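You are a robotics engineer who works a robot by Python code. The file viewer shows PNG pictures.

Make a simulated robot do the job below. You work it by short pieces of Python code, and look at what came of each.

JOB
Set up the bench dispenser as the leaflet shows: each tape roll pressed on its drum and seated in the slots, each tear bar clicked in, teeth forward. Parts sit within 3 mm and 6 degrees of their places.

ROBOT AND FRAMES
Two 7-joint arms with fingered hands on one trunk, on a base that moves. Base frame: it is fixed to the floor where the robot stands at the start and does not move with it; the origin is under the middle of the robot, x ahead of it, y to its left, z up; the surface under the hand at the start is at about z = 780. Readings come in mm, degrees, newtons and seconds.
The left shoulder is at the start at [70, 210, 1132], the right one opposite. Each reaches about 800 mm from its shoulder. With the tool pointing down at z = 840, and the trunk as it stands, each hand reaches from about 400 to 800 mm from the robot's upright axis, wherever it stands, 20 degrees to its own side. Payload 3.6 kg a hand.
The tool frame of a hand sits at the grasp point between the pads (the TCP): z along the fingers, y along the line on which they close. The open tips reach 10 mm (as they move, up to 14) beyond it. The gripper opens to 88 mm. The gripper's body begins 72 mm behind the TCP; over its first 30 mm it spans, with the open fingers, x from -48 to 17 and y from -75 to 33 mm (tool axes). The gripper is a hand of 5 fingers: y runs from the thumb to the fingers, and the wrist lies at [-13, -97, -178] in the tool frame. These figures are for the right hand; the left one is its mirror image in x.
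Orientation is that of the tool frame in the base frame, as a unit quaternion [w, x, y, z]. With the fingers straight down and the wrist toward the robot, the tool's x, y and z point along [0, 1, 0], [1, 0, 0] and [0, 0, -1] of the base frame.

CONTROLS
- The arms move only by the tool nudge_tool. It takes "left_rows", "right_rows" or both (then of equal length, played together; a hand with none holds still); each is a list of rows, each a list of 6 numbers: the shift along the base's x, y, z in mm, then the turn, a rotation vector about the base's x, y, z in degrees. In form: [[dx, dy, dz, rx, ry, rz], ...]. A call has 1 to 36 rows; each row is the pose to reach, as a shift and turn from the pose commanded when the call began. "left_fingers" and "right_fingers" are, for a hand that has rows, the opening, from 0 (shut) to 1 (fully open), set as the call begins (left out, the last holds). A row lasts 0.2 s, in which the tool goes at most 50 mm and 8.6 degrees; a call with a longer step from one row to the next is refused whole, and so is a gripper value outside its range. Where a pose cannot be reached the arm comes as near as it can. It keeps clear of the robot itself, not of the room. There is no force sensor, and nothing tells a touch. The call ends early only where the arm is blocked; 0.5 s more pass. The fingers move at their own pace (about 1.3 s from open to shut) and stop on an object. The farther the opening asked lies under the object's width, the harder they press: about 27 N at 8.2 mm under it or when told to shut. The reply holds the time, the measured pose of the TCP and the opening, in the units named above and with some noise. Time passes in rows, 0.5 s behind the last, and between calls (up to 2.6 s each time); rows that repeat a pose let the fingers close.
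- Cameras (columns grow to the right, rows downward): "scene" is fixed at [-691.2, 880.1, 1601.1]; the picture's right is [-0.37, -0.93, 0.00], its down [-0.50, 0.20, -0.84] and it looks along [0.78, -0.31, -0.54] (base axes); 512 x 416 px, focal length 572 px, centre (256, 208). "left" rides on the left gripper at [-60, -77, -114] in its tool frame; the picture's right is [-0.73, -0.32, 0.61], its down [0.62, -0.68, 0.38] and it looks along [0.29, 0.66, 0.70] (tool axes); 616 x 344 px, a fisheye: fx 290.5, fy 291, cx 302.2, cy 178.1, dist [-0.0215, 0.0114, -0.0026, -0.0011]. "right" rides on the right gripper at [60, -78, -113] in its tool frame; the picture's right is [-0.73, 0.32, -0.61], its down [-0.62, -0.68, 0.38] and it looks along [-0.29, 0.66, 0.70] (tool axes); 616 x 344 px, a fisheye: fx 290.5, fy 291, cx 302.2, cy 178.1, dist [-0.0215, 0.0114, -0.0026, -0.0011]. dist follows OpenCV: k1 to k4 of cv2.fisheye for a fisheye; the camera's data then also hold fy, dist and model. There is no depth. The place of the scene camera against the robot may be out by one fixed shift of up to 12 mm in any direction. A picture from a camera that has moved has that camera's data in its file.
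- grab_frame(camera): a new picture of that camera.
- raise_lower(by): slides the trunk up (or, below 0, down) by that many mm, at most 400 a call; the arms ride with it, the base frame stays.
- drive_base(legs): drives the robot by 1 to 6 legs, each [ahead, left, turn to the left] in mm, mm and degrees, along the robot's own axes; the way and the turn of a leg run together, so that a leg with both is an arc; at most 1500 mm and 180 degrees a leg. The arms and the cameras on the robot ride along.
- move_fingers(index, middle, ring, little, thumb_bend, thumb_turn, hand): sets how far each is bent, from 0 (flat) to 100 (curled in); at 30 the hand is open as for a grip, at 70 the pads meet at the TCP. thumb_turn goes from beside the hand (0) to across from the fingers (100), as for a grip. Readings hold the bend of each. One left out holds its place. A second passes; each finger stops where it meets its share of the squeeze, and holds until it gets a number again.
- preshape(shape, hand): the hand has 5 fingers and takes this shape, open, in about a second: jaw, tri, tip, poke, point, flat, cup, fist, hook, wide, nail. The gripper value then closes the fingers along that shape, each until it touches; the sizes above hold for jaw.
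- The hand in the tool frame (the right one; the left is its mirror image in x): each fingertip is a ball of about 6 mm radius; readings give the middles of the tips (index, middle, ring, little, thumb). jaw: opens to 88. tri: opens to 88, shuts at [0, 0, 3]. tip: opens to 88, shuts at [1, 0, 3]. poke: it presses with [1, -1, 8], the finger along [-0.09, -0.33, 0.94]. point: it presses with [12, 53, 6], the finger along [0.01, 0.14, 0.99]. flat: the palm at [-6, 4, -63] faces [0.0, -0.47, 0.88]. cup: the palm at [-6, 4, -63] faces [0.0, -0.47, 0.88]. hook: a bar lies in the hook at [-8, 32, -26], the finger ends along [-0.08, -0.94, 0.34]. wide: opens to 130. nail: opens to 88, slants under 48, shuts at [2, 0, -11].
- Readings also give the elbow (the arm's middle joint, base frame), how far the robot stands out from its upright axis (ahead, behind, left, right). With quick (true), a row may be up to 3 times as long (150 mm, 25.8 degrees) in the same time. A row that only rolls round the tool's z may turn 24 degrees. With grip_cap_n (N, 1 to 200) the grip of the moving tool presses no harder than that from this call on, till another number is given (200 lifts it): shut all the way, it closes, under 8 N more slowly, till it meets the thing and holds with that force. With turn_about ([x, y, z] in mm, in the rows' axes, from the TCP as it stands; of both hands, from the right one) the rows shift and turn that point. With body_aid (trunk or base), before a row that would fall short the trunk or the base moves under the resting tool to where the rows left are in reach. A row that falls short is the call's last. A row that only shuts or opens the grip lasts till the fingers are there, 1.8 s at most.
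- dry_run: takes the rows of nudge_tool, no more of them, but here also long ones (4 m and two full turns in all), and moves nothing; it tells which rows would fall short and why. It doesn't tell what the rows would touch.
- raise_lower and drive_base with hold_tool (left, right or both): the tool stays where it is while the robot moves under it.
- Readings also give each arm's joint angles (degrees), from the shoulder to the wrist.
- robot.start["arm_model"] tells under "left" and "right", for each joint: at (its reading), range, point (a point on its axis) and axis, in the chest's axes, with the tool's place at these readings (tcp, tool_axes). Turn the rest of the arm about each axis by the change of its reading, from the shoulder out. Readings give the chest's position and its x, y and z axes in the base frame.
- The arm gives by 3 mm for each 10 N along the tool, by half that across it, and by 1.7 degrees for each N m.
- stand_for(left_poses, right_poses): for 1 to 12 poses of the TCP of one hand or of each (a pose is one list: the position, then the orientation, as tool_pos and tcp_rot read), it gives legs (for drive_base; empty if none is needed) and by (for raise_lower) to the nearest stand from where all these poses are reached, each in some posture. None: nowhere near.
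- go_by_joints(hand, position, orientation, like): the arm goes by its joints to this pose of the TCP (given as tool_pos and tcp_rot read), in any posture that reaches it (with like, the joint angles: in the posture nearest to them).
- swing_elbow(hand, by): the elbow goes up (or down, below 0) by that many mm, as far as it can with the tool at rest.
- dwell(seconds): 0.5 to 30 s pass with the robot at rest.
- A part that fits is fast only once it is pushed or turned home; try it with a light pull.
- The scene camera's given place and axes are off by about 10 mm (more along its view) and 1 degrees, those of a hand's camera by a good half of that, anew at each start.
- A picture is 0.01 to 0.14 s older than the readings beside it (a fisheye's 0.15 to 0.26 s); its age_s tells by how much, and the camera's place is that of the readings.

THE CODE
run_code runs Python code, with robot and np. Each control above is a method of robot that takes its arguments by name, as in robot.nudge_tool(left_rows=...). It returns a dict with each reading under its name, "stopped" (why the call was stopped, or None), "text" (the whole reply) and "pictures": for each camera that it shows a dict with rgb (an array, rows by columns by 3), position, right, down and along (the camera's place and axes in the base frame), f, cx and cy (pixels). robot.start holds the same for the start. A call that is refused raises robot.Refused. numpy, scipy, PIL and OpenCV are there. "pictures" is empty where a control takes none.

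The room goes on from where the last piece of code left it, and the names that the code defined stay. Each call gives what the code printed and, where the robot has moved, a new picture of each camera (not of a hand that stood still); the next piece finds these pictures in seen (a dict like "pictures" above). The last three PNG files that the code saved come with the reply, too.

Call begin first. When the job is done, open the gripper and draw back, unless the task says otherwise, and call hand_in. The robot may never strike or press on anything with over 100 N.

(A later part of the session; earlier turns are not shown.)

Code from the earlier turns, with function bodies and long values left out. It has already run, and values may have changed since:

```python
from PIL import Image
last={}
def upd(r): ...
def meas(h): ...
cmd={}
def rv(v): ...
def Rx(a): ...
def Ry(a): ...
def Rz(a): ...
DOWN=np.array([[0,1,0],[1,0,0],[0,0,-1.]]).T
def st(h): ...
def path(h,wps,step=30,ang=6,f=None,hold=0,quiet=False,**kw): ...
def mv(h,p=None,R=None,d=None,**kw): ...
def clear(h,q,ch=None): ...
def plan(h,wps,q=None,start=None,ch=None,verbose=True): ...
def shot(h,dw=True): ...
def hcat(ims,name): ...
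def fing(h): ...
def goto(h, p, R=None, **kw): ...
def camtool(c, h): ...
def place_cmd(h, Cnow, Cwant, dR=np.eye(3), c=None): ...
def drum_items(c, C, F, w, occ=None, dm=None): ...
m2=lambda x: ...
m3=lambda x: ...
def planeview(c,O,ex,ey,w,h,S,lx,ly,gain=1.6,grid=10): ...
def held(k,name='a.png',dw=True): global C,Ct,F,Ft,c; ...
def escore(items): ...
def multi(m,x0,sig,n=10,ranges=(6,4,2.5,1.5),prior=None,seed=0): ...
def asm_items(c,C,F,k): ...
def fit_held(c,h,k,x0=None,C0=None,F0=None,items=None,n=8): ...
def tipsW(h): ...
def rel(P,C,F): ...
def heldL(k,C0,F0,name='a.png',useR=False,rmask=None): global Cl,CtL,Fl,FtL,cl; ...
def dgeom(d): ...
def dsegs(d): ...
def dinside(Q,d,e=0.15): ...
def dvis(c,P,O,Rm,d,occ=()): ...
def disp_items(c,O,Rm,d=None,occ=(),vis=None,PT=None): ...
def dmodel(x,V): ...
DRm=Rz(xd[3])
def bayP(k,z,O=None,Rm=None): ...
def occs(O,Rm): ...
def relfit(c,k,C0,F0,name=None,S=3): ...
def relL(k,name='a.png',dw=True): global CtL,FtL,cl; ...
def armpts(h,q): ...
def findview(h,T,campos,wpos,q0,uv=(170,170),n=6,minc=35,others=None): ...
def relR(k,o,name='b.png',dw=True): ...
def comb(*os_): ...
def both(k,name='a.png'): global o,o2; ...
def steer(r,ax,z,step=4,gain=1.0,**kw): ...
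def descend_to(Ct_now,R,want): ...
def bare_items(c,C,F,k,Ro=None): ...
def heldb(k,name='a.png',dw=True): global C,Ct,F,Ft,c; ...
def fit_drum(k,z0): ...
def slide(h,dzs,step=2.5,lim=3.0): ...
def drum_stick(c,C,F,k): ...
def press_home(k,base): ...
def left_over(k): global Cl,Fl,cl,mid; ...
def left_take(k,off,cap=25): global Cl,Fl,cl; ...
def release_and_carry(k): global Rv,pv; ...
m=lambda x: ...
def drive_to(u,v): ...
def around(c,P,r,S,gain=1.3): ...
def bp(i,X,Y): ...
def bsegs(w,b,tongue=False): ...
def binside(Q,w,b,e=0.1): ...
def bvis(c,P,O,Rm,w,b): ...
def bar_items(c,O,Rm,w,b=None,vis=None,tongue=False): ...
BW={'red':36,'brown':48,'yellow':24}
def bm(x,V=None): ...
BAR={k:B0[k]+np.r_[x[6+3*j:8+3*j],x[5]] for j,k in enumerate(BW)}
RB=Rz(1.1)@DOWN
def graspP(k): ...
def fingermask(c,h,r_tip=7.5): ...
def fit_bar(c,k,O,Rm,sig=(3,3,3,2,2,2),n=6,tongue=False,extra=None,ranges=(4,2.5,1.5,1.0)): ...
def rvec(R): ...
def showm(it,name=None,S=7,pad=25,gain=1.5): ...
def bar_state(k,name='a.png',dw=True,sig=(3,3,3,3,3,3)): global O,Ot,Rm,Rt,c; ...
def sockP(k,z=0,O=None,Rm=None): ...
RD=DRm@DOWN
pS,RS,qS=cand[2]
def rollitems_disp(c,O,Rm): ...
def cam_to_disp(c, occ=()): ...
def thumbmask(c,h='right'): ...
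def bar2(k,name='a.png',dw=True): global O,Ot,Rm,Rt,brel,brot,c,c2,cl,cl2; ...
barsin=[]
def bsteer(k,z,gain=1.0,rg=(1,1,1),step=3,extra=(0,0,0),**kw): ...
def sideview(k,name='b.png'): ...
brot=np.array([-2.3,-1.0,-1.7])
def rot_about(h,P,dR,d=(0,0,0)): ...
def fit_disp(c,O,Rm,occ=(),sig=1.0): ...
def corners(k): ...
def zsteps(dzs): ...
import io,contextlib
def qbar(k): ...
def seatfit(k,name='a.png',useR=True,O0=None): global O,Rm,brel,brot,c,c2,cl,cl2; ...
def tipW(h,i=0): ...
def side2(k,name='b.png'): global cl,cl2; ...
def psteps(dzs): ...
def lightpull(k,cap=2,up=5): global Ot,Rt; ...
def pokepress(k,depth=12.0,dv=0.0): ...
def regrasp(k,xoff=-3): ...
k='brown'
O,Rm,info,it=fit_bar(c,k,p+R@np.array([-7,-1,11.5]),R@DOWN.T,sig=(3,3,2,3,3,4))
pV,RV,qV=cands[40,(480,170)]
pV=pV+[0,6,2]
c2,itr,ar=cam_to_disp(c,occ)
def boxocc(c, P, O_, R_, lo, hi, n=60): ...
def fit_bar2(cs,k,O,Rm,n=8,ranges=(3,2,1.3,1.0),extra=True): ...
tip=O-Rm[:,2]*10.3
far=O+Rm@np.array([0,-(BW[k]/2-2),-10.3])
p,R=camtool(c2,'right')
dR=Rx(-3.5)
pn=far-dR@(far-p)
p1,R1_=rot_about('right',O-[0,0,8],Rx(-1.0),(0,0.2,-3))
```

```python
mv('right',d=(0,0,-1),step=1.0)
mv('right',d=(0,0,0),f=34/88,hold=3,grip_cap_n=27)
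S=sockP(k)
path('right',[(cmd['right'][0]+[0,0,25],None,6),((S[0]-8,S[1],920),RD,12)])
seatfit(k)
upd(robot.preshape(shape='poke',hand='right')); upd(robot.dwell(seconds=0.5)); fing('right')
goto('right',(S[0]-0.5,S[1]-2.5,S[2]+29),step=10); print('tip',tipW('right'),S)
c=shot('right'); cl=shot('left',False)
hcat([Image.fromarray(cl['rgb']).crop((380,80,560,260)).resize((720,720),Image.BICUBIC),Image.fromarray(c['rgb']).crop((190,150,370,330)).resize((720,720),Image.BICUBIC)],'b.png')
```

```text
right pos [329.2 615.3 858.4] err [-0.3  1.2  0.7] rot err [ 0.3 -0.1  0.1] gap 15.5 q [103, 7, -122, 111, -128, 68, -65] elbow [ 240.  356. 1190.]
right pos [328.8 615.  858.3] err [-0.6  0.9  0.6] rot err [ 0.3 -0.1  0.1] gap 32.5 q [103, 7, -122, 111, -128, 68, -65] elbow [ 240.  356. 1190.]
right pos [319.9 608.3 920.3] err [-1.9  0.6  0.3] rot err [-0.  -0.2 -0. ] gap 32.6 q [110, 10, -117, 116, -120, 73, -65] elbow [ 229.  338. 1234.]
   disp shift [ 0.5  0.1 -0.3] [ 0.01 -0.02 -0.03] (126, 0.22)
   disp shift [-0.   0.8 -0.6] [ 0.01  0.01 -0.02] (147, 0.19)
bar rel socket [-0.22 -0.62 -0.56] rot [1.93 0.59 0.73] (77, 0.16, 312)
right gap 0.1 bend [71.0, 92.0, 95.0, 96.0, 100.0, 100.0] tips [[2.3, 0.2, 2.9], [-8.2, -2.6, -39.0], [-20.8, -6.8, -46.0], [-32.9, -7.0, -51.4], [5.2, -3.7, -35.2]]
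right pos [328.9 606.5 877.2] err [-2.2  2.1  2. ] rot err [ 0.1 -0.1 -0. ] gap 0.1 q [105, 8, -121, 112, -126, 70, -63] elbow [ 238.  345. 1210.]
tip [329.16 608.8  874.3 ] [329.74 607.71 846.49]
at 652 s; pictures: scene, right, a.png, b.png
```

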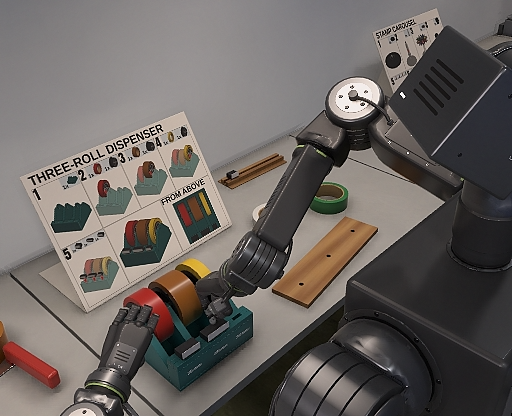

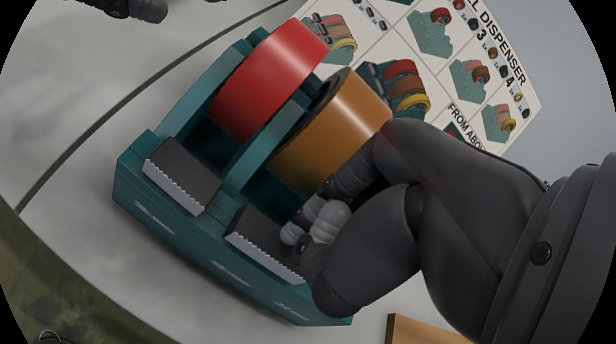

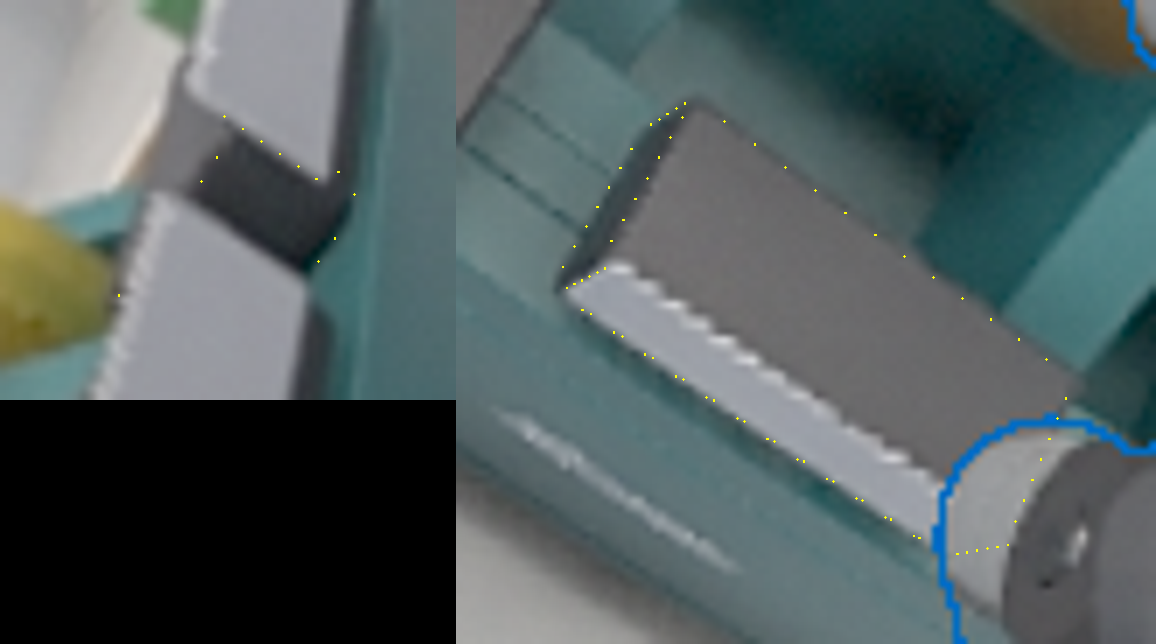

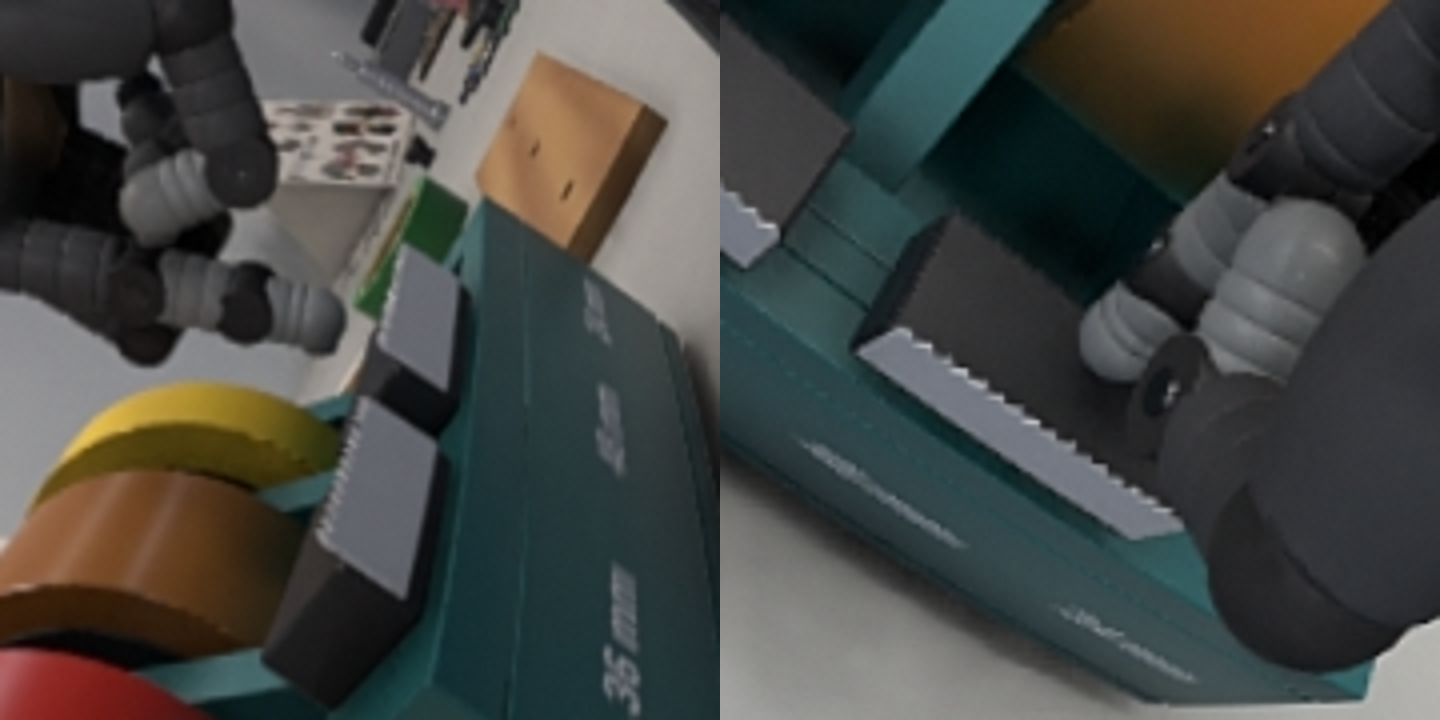

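```python
mv('right',d=(-0.5,-0.5,-5),step=2.5)
psteps([-3,-3,-3,-2])
e=meas('right')[0][2]-cmd['right'][0][2]
if e<11.3: psteps([-min(3,12-e)])
c=shot('right'); cl=shot('left',False)
hcat([Image.fromarray(cl['rgb']).crop((380,80,560,260)).resize((720,720),Image.BICUBIC),Image.fromarray(c['rgb']).crop((190,150,370,330)).resize((720,720),Image.BICUBIC)],'b.png')
regrasp(k,-5); lightpull(k)
```

```text
right pos [329.9 604.5 870.4] err [-0.7  0.7  0.2] rot err [-0.1 -0.1 -0. ] gap 0.1 q [104, 8, -122, 112, -127, 70, -63] elbow [ 235.  342. 1206.]
867.2 [328.9 606.1 868.9] [-1.8  2.2  1.7] tip [2.3, 0.2, 2.9] [329.1 608.4 866. ] 71.0
864.2 [330.9 606.4 868.9] [0.3 2.5 4.7] tip [2.2, 0.7, 2.3] [331.7 608.6 866.6] 71.0
861.2 [331.4 606.3 868.5] [0.7 2.4 7.3] tip [2.1, -1.1, 2.3] [330.3 608.4 866.2] 71.0
859.2 [332.1 605.9 867.4] [1.5 2.1 8.2] tip [3.3, -2.2, 2.4] [329.9 609.3 865. ] 71.0
856.2 [331.3 605.9 868.5] [ 0.7  2.  12.3] tip [2.3, -1.4, 2.5] [329.9 608.2 866. ] 71.0
right pos [318.5 611.9 926. ] err [-1.2  1.2  1. ] rot err [-0.1 -0.2  0.1] gap 0.1 q [110, 9, -116, 116, -119, 73, -65] elbow [ 231.  339. 1238.]
right pos [329.7 613.1 885.3] err [-1.   0.4  0.3] rot err [-0.2 -0.1  0.1] gap 33.9 q [105, 8, -120, 112, -124, 71, -64] elbow [ 238.  348. 1211.]
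   disp shift [ 0.6  1.  -0.3] [ 0.01 -0.07 -0.01] (123, 0.21)
   disp shift [-1.1  0.4 -0.1] [-0.09  0.02  0.01] (140, 0.2)
bar rel socket [ 0.18 -0.31  1.  ] rot [-0.99 -1.3   0.69] (58, 0.09, 231)
[  0.69   0.06 -26.27]
right pos [330.4 614.4 859.5] err [-1.   1.6  0.8] rot err [-0.2 -0.1  0.1] gap 33.9 q [102, 6, -122, 110, -128, 70, -62] elbow [ 241.  353. 1192.]
right gap 19.1 bend [63.0, 62.0, 63.0, 68.0, 60.0, 100.0] tips [[6.0, 15.6, 2.8], [-9.0, 14.6, 2.5], [-23.7, 13.9, 0.9], [-36.3, 10.6, -10.6], [0.2, -17.8, 2.4]]
cmd 858.7 tcp [330.4 614.2 859.4] err [-1.   1.4  0.7] bar [ 0.3  -0.07  1.34] [ 0.2 -1.3  0.8] Ot [-5.4 -1.1 12.1]
cmd 861.2 tcp [331.5 613.6 861.6] err [0.1 0.8 0.4] bar [ 0.79 -0.4   0.21] [ 1.2 -0.9  0.6] Ot [-5.6 -0.6 14.9]
cmd 863.7 tcp [330.7 613.7 865. ] err [-0.7  1.   1.3] bar [ 0.36 -0.09  0.37] [ 1.8 -1.5  0.2] Ot [-5.3 -1.2 17.4]
right gap 19.1 bend [63.0, 62.0, 64.0, 68.0, 60.0, 100.0] tips [[5.1, 14.0, 3.0], [-9.0, 14.6, 2.5], [-23.6, 13.0, -0.8], [-36.3, 10.6, -10.6], [0.2, -17.8, 2.4]]
at 673 s; pictures: scene, right, b.png, a.png
```

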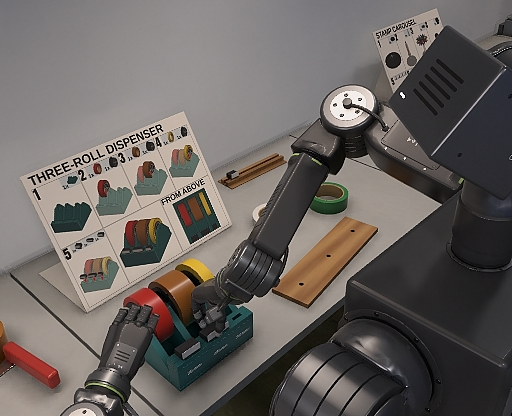

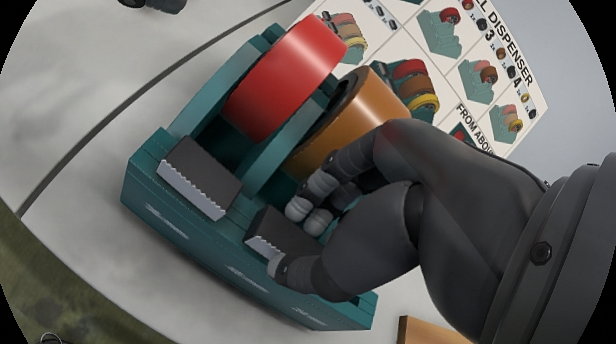

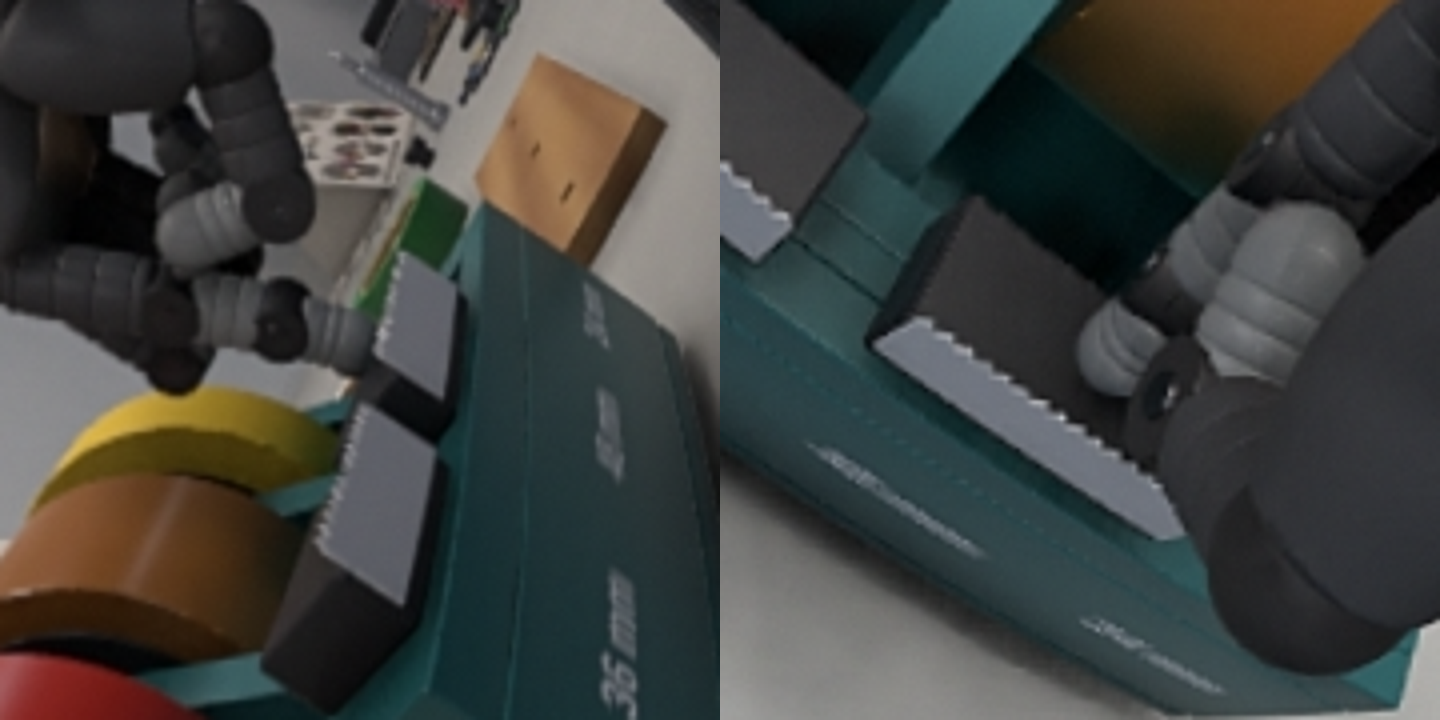

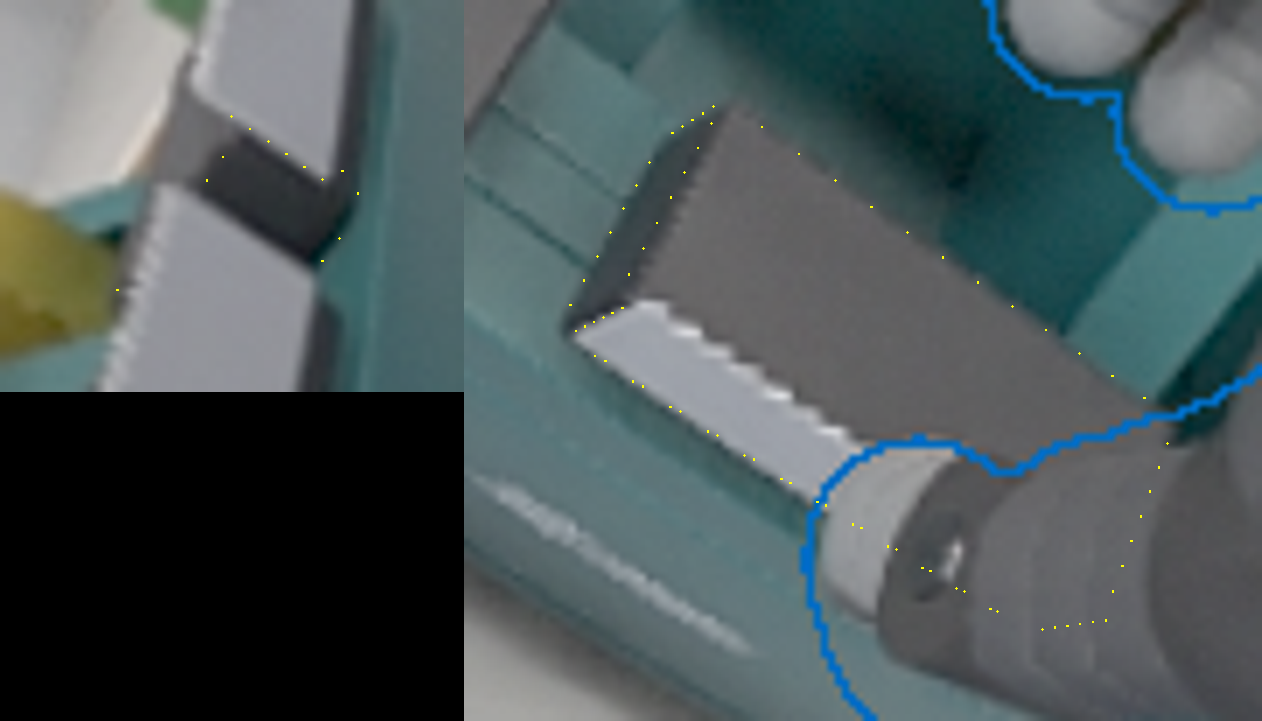

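```python
mv('right',d=(0,0,0),f=34/88,hold=3,grip_cap_n=27)
path('right',[(cmd['right'][0]+[0,0,25],None,6),((325,600,950),RD,15),((335,555,990),RD,25)])
barsin.append('brown')
pL2=np.array([372,813,1084.])
plan('left',[(pV+[0,40,100],RV),(pL2,RS)])
path('left',[(pV+[0,10,25],RV,12),(pV+[0,40,100],RV),(pL2,RS)])
print({a:int(b) for a,b in clear('left',np.array(last['left_joint angles']),None).items() if b<150})
drive_to(60,260)
print({a:int(b) for a,b in clear('left',np.array(last['left_joint angles']),None).items() if b<150})
k='yellow'
plan('right',[((620,180,970),RB),((700,BAR[k][1]+1,910),RB),(graspP(k)+[0,0,30],RB),(graspP(k),RB)])
```

```text
right pos [330.7 613.8 865.4] err [-0.7  1.1  1.7] rot err [-0.1 -0.1  0. ] gap 32.3 q [103, 7, -121, 110, -127, 70, -63] elbow [ 240.  351. 1195.]
right pos [333.  556.3 991.2] err [-2.   1.3  1.2] rot err [-0.  -0.2  0. ] gap 32.3 q [122, 21, -117, 121, -110, 68, -75] elbow [ 193.  278. 1289.]
[ 358.  762. 1021.] q [  6.  35.   8. 114. 117. -52. -80.] err 0.0 {}
[ 372.  813. 1084.] q [ 28.  54.  -5.  98. 134. -65. -69.] err 0.0 {}
left pos [ 371.   815.5 1083.8] err [-1.   2.5 -0.2] rot err [ 0.1 -0.  -0. ] gap 27.3 q [29, 60, -11, 98, 141, -61, -74] elbow [  44. 1047. 1018.]
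{'otherL2': 86}
base (array([ 56.45, 258.9 ]), 0.10000000000000142)
left pos [ 558.5  500.9 1082. ] err [0. 0. 0.] rot err [0. 0. 0.] gap 27.3 q [28, 60, -11, 99, 141, -61, -74] elbow [ 228.  733. 1014.]
right pos [522.6 242.  990.6] err [0. 0. 0.] rot err [0. 0. 0.] gap 32.3 q [122, 21, -117, 121, -110, 68, -75] elbow [ 383.  -34. 1287.]
{'disp': 129, 'disp2': 97}
[620. 180. 970.] q [ 113.   29. -118.  105. -114.   60.  -96.] err 0.0 {}
[700. 133. 910.] q [  96.   31. -110.   84. -118.   54. -114.] err 0.0 {}
[766. 133. 838.] q [  83.   18. -105.   54. -114.   45. -130.] err 0.0 {'table': 48, 'wall': 15, 'bars': 11}
[766. 133. 808.] q [  80.   16. -104.   50. -116.   42. -130.] err 0.0 {'table': 18, 'wall': 15, 'bars': 1}
at 684 s; pictures: scene, right, left
```

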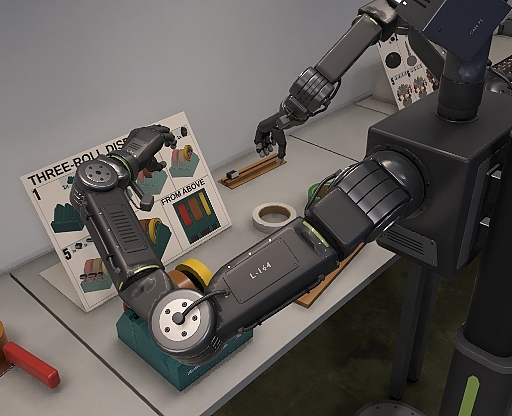

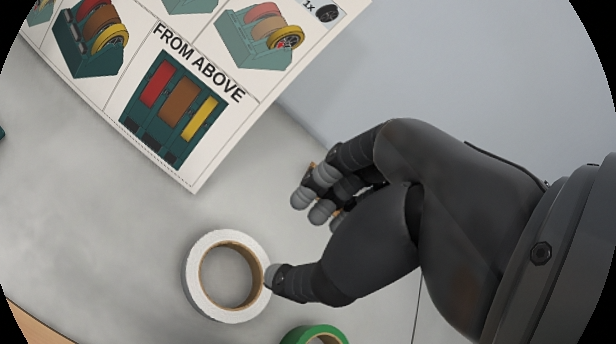

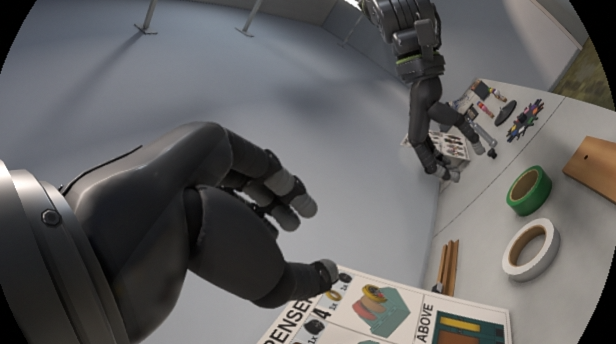

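```python
path('right',[((620,170,970),RB),((700,BAR[k][1]+1,910),RB)],f=38/88)
goto('right',graspP(k)+[0,0,30],RB,step=20)
c=shot('right'); c['mask']=fingermask(c,'right'); O,Rm,info,it=fit_bar(c,k,BAR[k]+[0,0,1],Rz(1.1),sig=(3,3,2,.3,.3,1)); p,R=camtool(c,'right')
print(O,rvec(Rm),info,R.T@(O-p)); hcat([showm(it,S=7,pad=25,gain=1.5)],'a.png'); st('left')
```

```text
right pos [699.8 133.1 909.9] err [-0.2  0.2 -0.1] rot err [ 0.2 -0.1 -0.2] gap 35.6 q [106, 27, -125, 85, -111, 45, -108] elbow [ 403.  -69. 1205.]
right pos [766.  133.7 837.5] err [-0.   1.  -1.1] rot err [ 0.3  0.  -0.2] gap 35.6 q [91, 16, -122, 55, -103, 37, -125] elbow [ 429.  -12. 1133.]
[769.14 133.5  797.85] [ 0.2  -0.04 -1.94] (68, 0.23, 257) [-0.54  3.67 40.04]
left pos [ 557.5  500.4 1083. ] err [-1.  -0.5  1. ] rot err [ 0.   0.1 -0. ] gap 27.3 q [28, 60, -11, 99, 141, -61, -74] elbow [ 227.  732. 1020.]
at 688 s; pictures: scene, right, a.png
```

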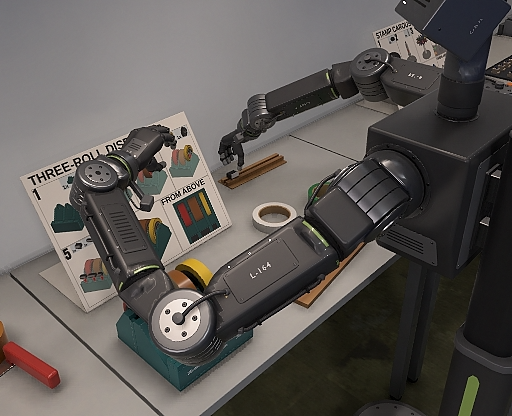

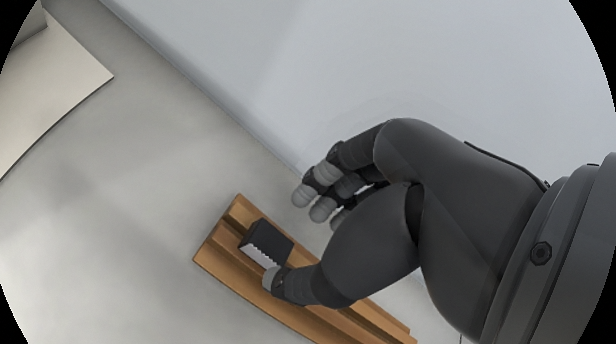

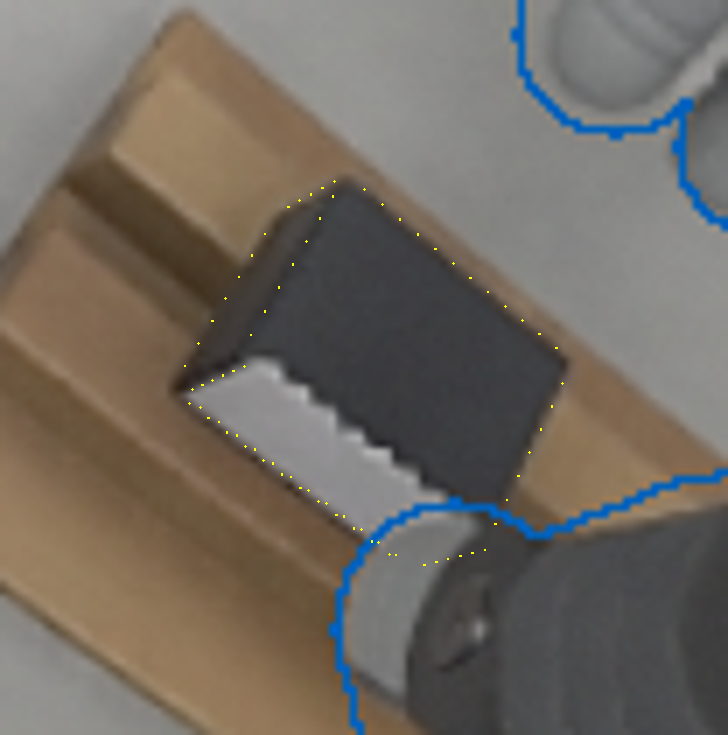

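```python
O1=O.copy(); Ry_=Rm.copy()
RB2=Rz(-3.0)@RB
Rn=Rz(-3.0)@R
d=(O1-Rn@np.array([-1.5,-0.2,11.5]))-p; print(d)
p0=cmd['right'][0]
path('right',[(p0+[d[0],d[1],-10],RB2,10),(p0+d,RB2,8)])
c=shot('right'); c['mask']=fingermask(c,'right'); O,Rm,info,it=fit_bar(c,k,O1,Ry_,sig=(3,3,1,.3,.3,1)); p,R=camtool(c,'right')
print(O,rvec(Rm),info,R.T@(O-p),rvec(DOWN@R.T@Rm)); hcat([showm(it,S=7,pad=25,gain=1.5)],'a.png'); fing('right')
```

```text
[  3.96   1.06 -28.53]
right pos [769.7 133.3 809. ] err [-0.3 -0.4 -1.1] rot err [ 0.2 -0.   0.2] gap 35.6 q [85, 13, -120, 48, -106, 37, -124] elbow [ 430.    6. 1106.]
[769.5  132.25 798.05] [ 0.47 -0.1  -2.14] (64, 0.23, 239) [-1.16 -0.34 12.2 ] [ 0.47 -0.21 -0.59]
right gap 35.6 bend [53.0, 53.0, 53.0, 53.0, 55.0, 100.0] tips [[6.3, 25.4, 3.3], [-10.3, 25.5, 2.6], [-22.7, 25.8, 0.2], [-36.4, 26.8, -9.9], [-0.2, -24.9, 2.8]]
at 690 s; pictures: scene, right, a.png
```

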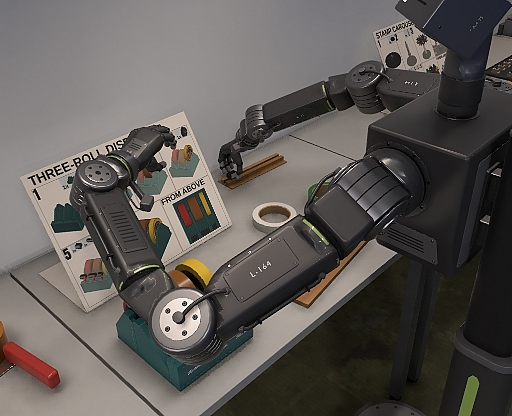

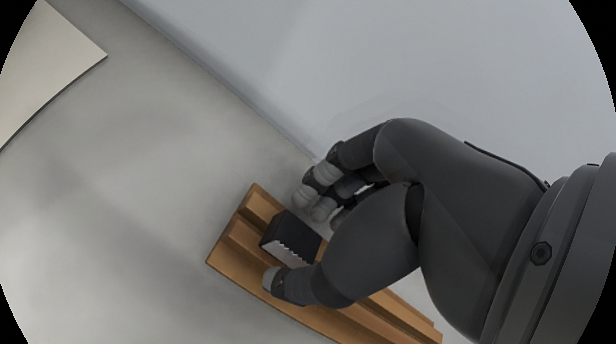

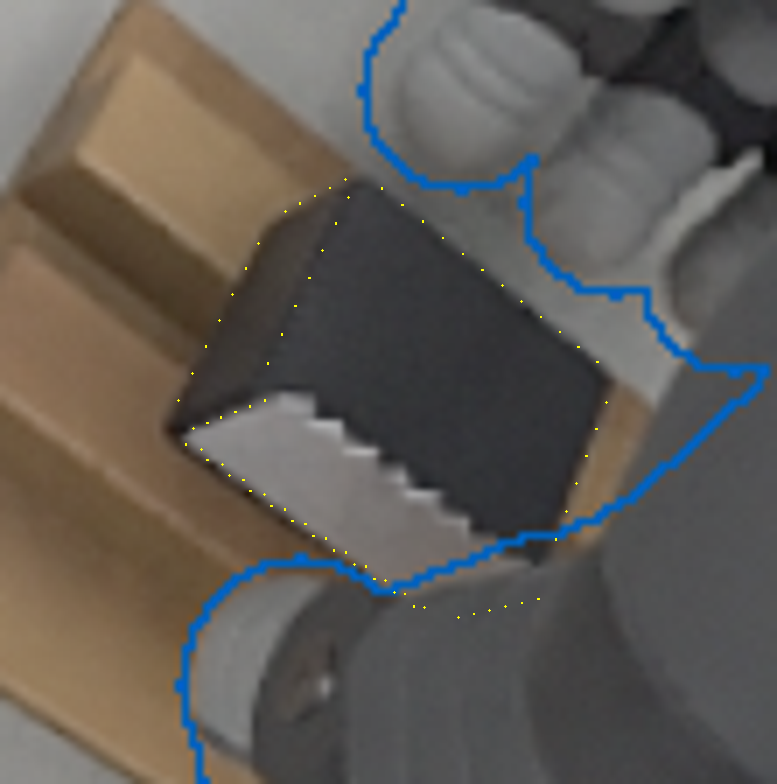

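```python
mv('right',d=(0,0,-0.7),f=0,hold=5,grip_cap_n=20); fing('right')
path('right',[(cmd['right'][0]+[0,0,18],None,3),(cmd['right'][0]+[0,0,38],None,10)]); fing('right')
c=shot('right'); c['mask']=thumbmask(c); p,R=camtool(c,'right')
O,Rm,info,it=fit_bar(c,k,p+R@np.array([-1.2,-0.5,11.5]),R@DOWN.T,sig=(3,3,2,3,3,4))
Ot=R.T@(O-p); Rt=R.T@Rm; print(Ot,rvec(DOWN@Rt),info); hcat([showm(it,S=7,pad=25,gain=1.5)],'a.png')
```

```text
right pos [770.3 133.4 808.5] err [ 0.3 -0.3 -0.9] rot err [ 0.2 -0.   0.2] gap 16.1 q [85, 13, -120, 48, -106, 37, -124] elbow [ 430.    7. 1109.]
right gap 16.1 bend [60.0, 60.0, 66.0, 66.0, 64.0, 100.0] tips [[4.8, 16.6, 3.4], [-9.6, 16.0, 4.1], [-23.9, 9.6, 0.3], [-36.1, 11.9, -10.2], [0.4, -13.6, 2.4]]
right pos [769.5 135.4 847.4] err [-0.4  1.7  0. ] rot err [ 0.1 -0.2  0.2] gap 16.2 q [90, 15, -119, 53, -105, 40, -124] elbow [ 428.   -8. 1130.]
right gap 16.2 bend [61.0, 60.0, 66.0, 66.0, 64.0, 100.0] tips [[4.6, 15.7, 2.7], [-8.7, 15.9, 3.8], [-23.9, 9.6, 0.3], [-36.1, 11.9, -10.2], [0.4, -13.6, 2.4]]
[-0.87  2.31 11.78] [ 0.18 -0.17 -0.57] (52, 0.22, 197)
at 695 s; pictures: scene, right, a.png
```

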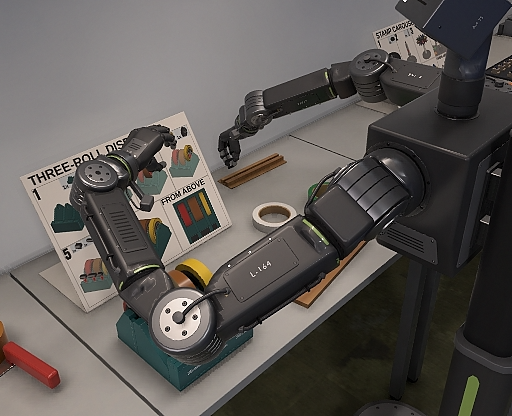

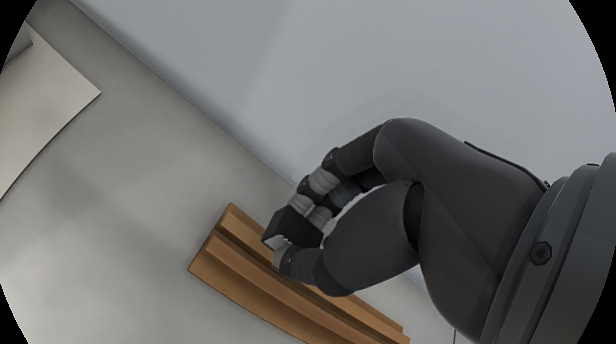

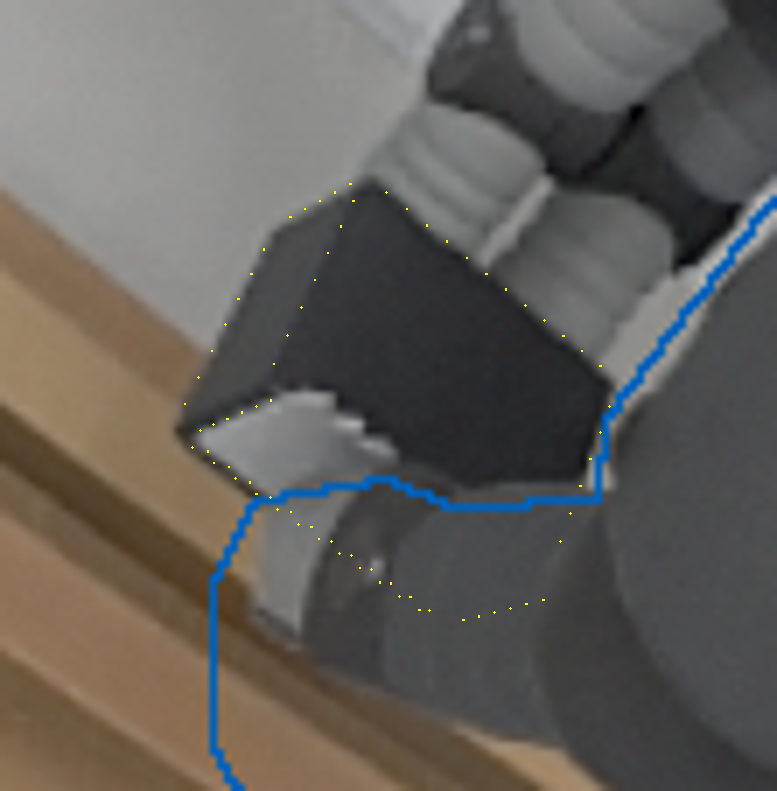

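```python
path('right',[((740,110,920),RB),((620,170,975),RB),((530,240,990),RD)],step=25)
drive_to(-134,525); fing('right')
Rw=DRm@Rt.T
qR=plan('right',[(sockP(k,40)-Rw@Ot,Rw),(sockP(k,5)-Rw@Ot,Rw)])
oth=armpts('right',qR); T=sockP(k,4)
cp=T+200*np.array([-np.sin(np.radians(40)),np.cos(np.radians(40)),0.18])
pY,RY,qY=findview('left',T,cp,np.array([.15,.15,.3]),qV,uv=(480,170),n=3,minc=40,others=oth)
plan('left',[(pY+[0,40,100],RY),(pY,RY)])
```

```text
right pos [529.5 240.7 990.6] err [-0.5  0.7  0.6] rot err [-0.1 -0.5  0.3] gap 16.2 q [121, 22, -117, 120, -111, 69, -76] elbow [ 388.  -40. 1282.]
base (array([-131.11,  522.3 ]), -0.10000000000000142)
left pos [ 370.   762.6 1083.6] err [0. 0. 0.] rot err [0. 0. 0.] gap 27.3 q [29, 60, -11, 99, 141, -61, -74] elbow [  38.  999. 1017.]
right pos [340.8 502.3 989.1] err [0. 0. 0.] rot err [0. 0. 0.] gap 16.2 q [121, 22, -117, 120, -111, 68, -76] elbow [ 196.  224. 1281.]
right gap 16.2 bend [61.0, 61.0, 66.0, 66.0, 64.0, 100.0] tips [[4.6, 15.7, 2.7], [-8.7, 15.9, 3.8], [-23.9, 9.6, 0.3], [-36.1, 11.9, -10.2], [1.8, -13.3, 1.9]]
[327. 553. 898.] q [ 114.    5. -126.  113. -119.   63.  -61.] err 0.0 {'disp': 39, 'disp2': -2}
[327. 553. 863.] q [ 108.    4. -127.  111. -125.   64.  -59.] err 0.0 {'disp': 4, 'disp2': -6}
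cost 32.6 q [  -9.   39.   -6.  120.  130.  -25. -114.] tcp [340. 678. 942.] cam [211. 736. 897.] px [511. 158.] {'disp': 39, 'disp2': 40}
[ 340.  718. 1042.] q [ -3.  32.  14. 127. 103. -41. -74.] err 0.0 {}
[340. 678. 942.] q [ -9.  19.   7. 120. 105. -44. -97.] err 0.0 {'disp': 39, 'disp2': 40}
at 701 s; pictures: scene, right, left
```

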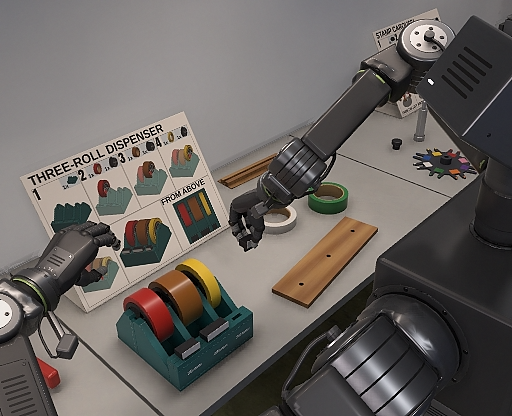

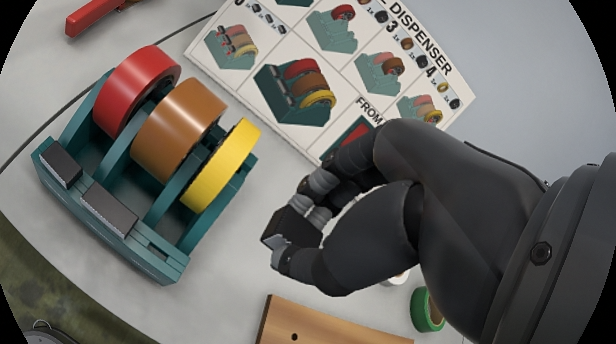

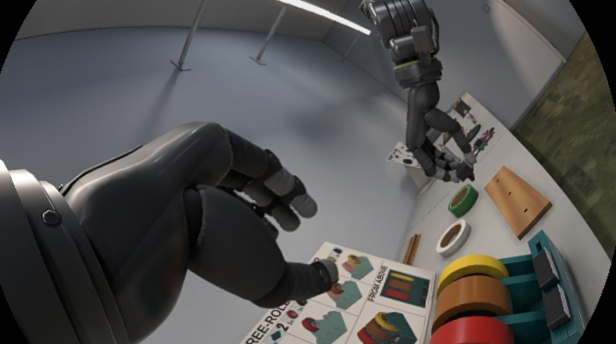

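```python
ok=path('left',[(pY+[0,40,100],RY),(pY+[0,10,25],RY,20),(pY,RY,10)])
pw=sockP(k,28)-Rw@Ot
if ok: path('right',[(pw+[0,0,45],Rw,15),(pw,Rw,8)])
bar2(k); print(corners(k)); fing('right')
```

```text
left pos [338.3 681.7 941.4] err [-1.8  3.8 -0.7] rot err [-0.   0.  -0.1] gap 27.3 q [-10, 35, -2, 120, 122, -29, -107] elbow [-78. 910. 887.]
right pos [323.8 554.8 887.6] err [-3.1  1.6  1.3] rot err [ 0.2 -0.2 -0.1] gap 16.6 q [107, 9, -121, 114, -124, 69, -63] elbow [ 233.  293. 1220.]
   disp shift [1.1 0.1 1.1] [-0.29 -0.4   0.01] (77, 0.21)
   disp shift [ 0.5  0.6 -0.2] [-0.    0.14  0.02] (164, 0.18)
bar rel socket [-2.44  2.59 29.47] rot [1.1  3.19 0.07] tip [-3.    2.78 19.49] (75, 0.27, 300) in tool [-0.75  1.37 10.87] [ 1.2  3.2 -0.5]
[array([-3.02, 12.78, 19.38]), array([-3.01, -7.22, 19.  ])]
right gap 16.6 bend [62.0, 61.0, 66.0, 66.0, 64.0, 100.0] tips [[4.6, 15.7, 2.7], [-10.0, 15.7, 2.6], [-23.9, 9.6, 0.3], [-36.1, 11.9, -10.2], [-0.1, -13.1, 2.1]]
at 708 s; pictures: scene, right, left, a.png
```

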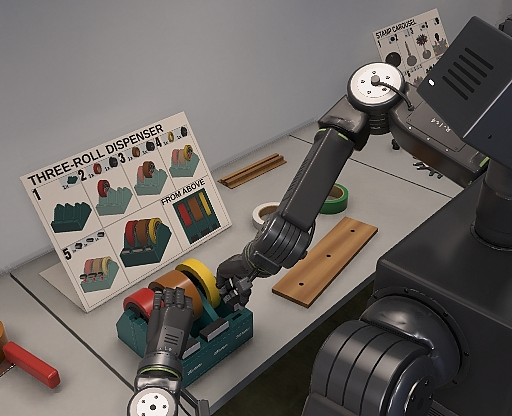

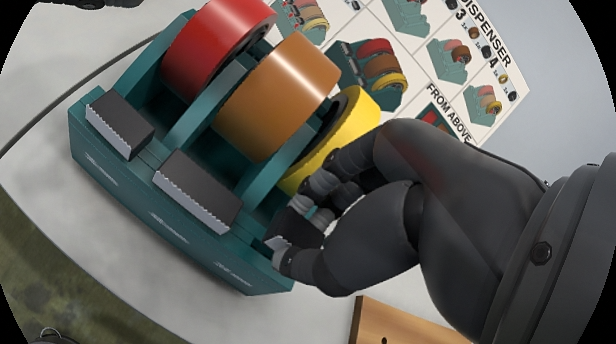

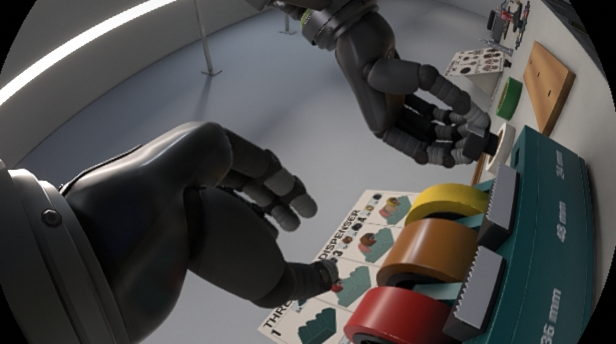

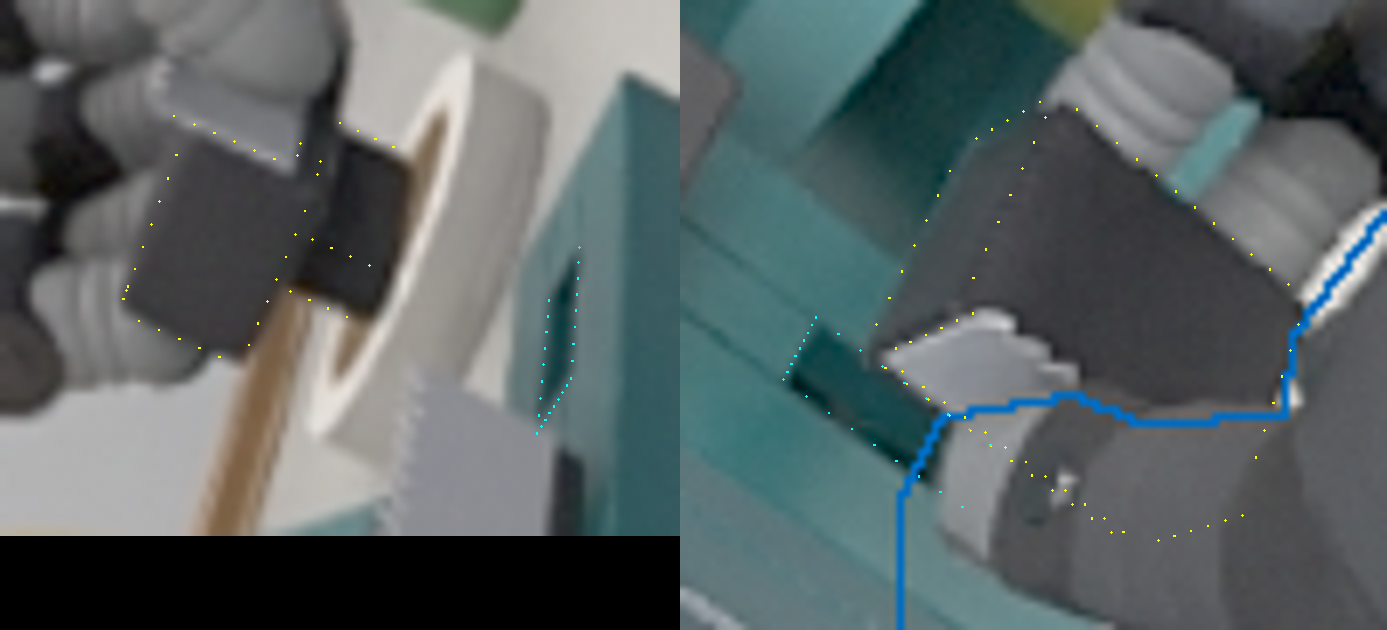

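```python
bsteer(k,18,rg=(1,0.6,1),step=4); bar2(k,None)
dR=DRm@rv(np.array([6,0,0])-brot*np.array([1,0.6,0.7]))@DRm.T; tip=O-Rm[:,2]*10.3; tr=DRm.T@(tip-sockP(k))
p,R=camtool(c2,'right'); want=sockP(k)+DRm@np.array([0.2,0.8,3.2]); pn=want-dR@(tip-p); p1=cmd['right'][0]+(pn-p); R1_=dR@cmd['right'][1]
path('right',[(p1+[0,0,4],R1_),(p1,R1_)],step=2,ang=2)
bar2(k); print(corners(k)); st('right')
```

```text
right pos [327.7 553.8 875. ] err [-1.5  3.   0.3] rot err [-0.1 -0.1  0. ] gap 16.0 q [106, 7, -123, 113, -127, 71, -61] elbow [ 236.  300. 1213.]
   disp shift [0.9 0.3 1.4] [-0.26 -0.47  0.01] (75, 0.14)
   disp shift [-0.9  0.4  0.5] [ 0.01 -0.02 -0.04] (149, 0.18)
bar rel socket [ 1.11 -0.88 17.24] rot [-0.03 -0.11  3.97] tip [ 1.14 -0.89  7.24] (79, 0.25, 293) in tool [-1.58  1.55 11.61] [1.5 1.7 3.5]
right pos [326.8 552.7 872.9] err [-1.5  2.4  1.8] rot err [-0.1 -0.1 -0.1] gap 16.0 q [104, 10, -122, 115, -131, 69, -56] elbow [ 238.  285. 1202.]
   disp shift [1.3 0.  0.9] [ 0.04 -0.01 -0.02] (71, 0.2)
   disp shift [-0.4  0.4 -0. ] [ 0.01 -0.   -0.01] (145, 0.16)
bar rel socket [ 0.15 -0.36 13.41] rot [ 5.3  -2.9  -3.45] tip [0.68 0.54 3.47] (76, 0.27, 295) in tool [-1.57  1.68 12.01] [ 0.8 -1.2 -1.1]
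[array([ 1.27, 10.51,  4.11]), array([ 0.12, -9.37,  2.23])]
right pos [327.  552.8 872.7] err [-1.3  2.5  1.6] rot err [-0.1 -0.1 -0.1] gap 16.0 q [104, 10, -122, 115, -131, 69, -56] elbow [ 236.  288. 1203.]
at 712 s; pictures: scene, right, a.png
```

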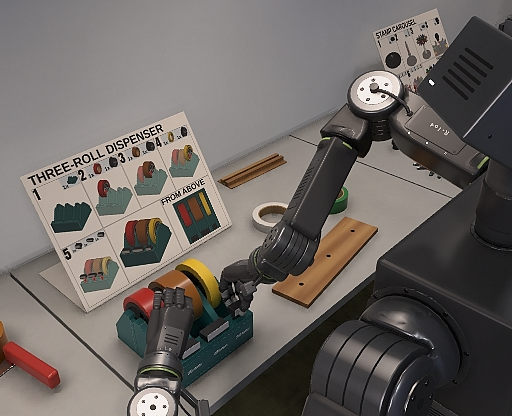

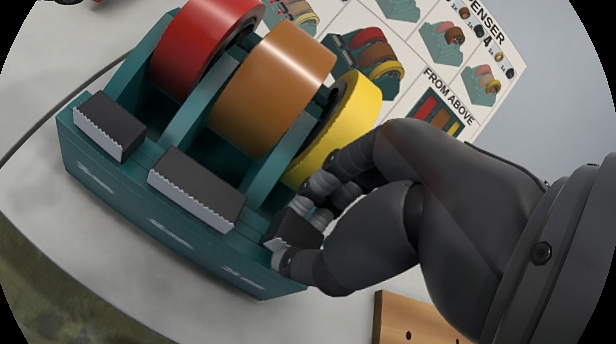

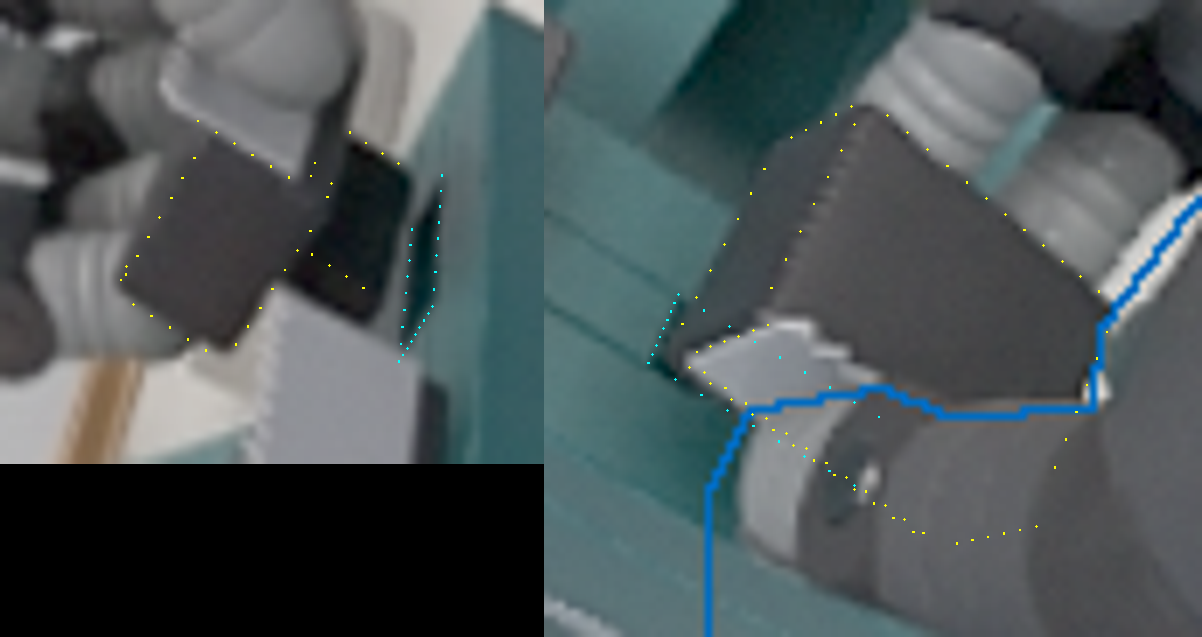

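```python
def avgbar(k,n=4):
    global O,Rm,brel,brot,Ot,Rt
    A=[];B=[];Ot0,Rt0=Ot.copy(),Rt.copy()
    for i in range(n):
        Ot=Ot0.copy(); Rt=DOWN.T@rv([0.6,0.5,-0.5])
        with contextlib.redirect_stdout(io.StringIO()): bar2(k,'a.png' if i==n-1 else None)
        A.append(brel); B.append(brot); print(brel.round(2),brot.round(1),Ot.round(1),rvec(DOWN@Rt).round(1))
    brel=np.mean(A,0); brot=np.mean(B,0); O=sockP(k)+DRm@brel; Rm=DRm@rv(brot)
    p,R=camtool(c2,'right'); Ot=R.T@(O-p); Rt=R.T@Rm
    print('mean',brel.round(2),brot.round(1),corners(k))
avgbar(k)
```

```text
[ 0.1  -0.22 13.56] [ 5.7 -2.9 -3.5] [-1.4  1.6 11.9] [ 1.1 -1.1 -1.1]
[ 0.   -0.18 13.72] [ 5.7 -2.9 -3.5] [-1.3  1.5 11.8] [ 1.2 -1.2 -1.1]
[-0.2  -0.04 13.93] [ 5.8 -2.5 -3.4] [-1.2  1.4 11.5] [ 1.2 -0.8 -1. ]
[-0.29 -0.04 14.03] [ 5.7 -2.5 -3.6] [-1.2  1.3 11.4] [ 1.2 -0.8 -1.2]
mean [-0.1  -0.12 13.81] [ 5.7 -2.7 -3.5] [array([ 1.  , 10.82,  4.59]), array([-0.16, -9.04,  2.57])]
at 715 s; pictures: scene, a.png
```

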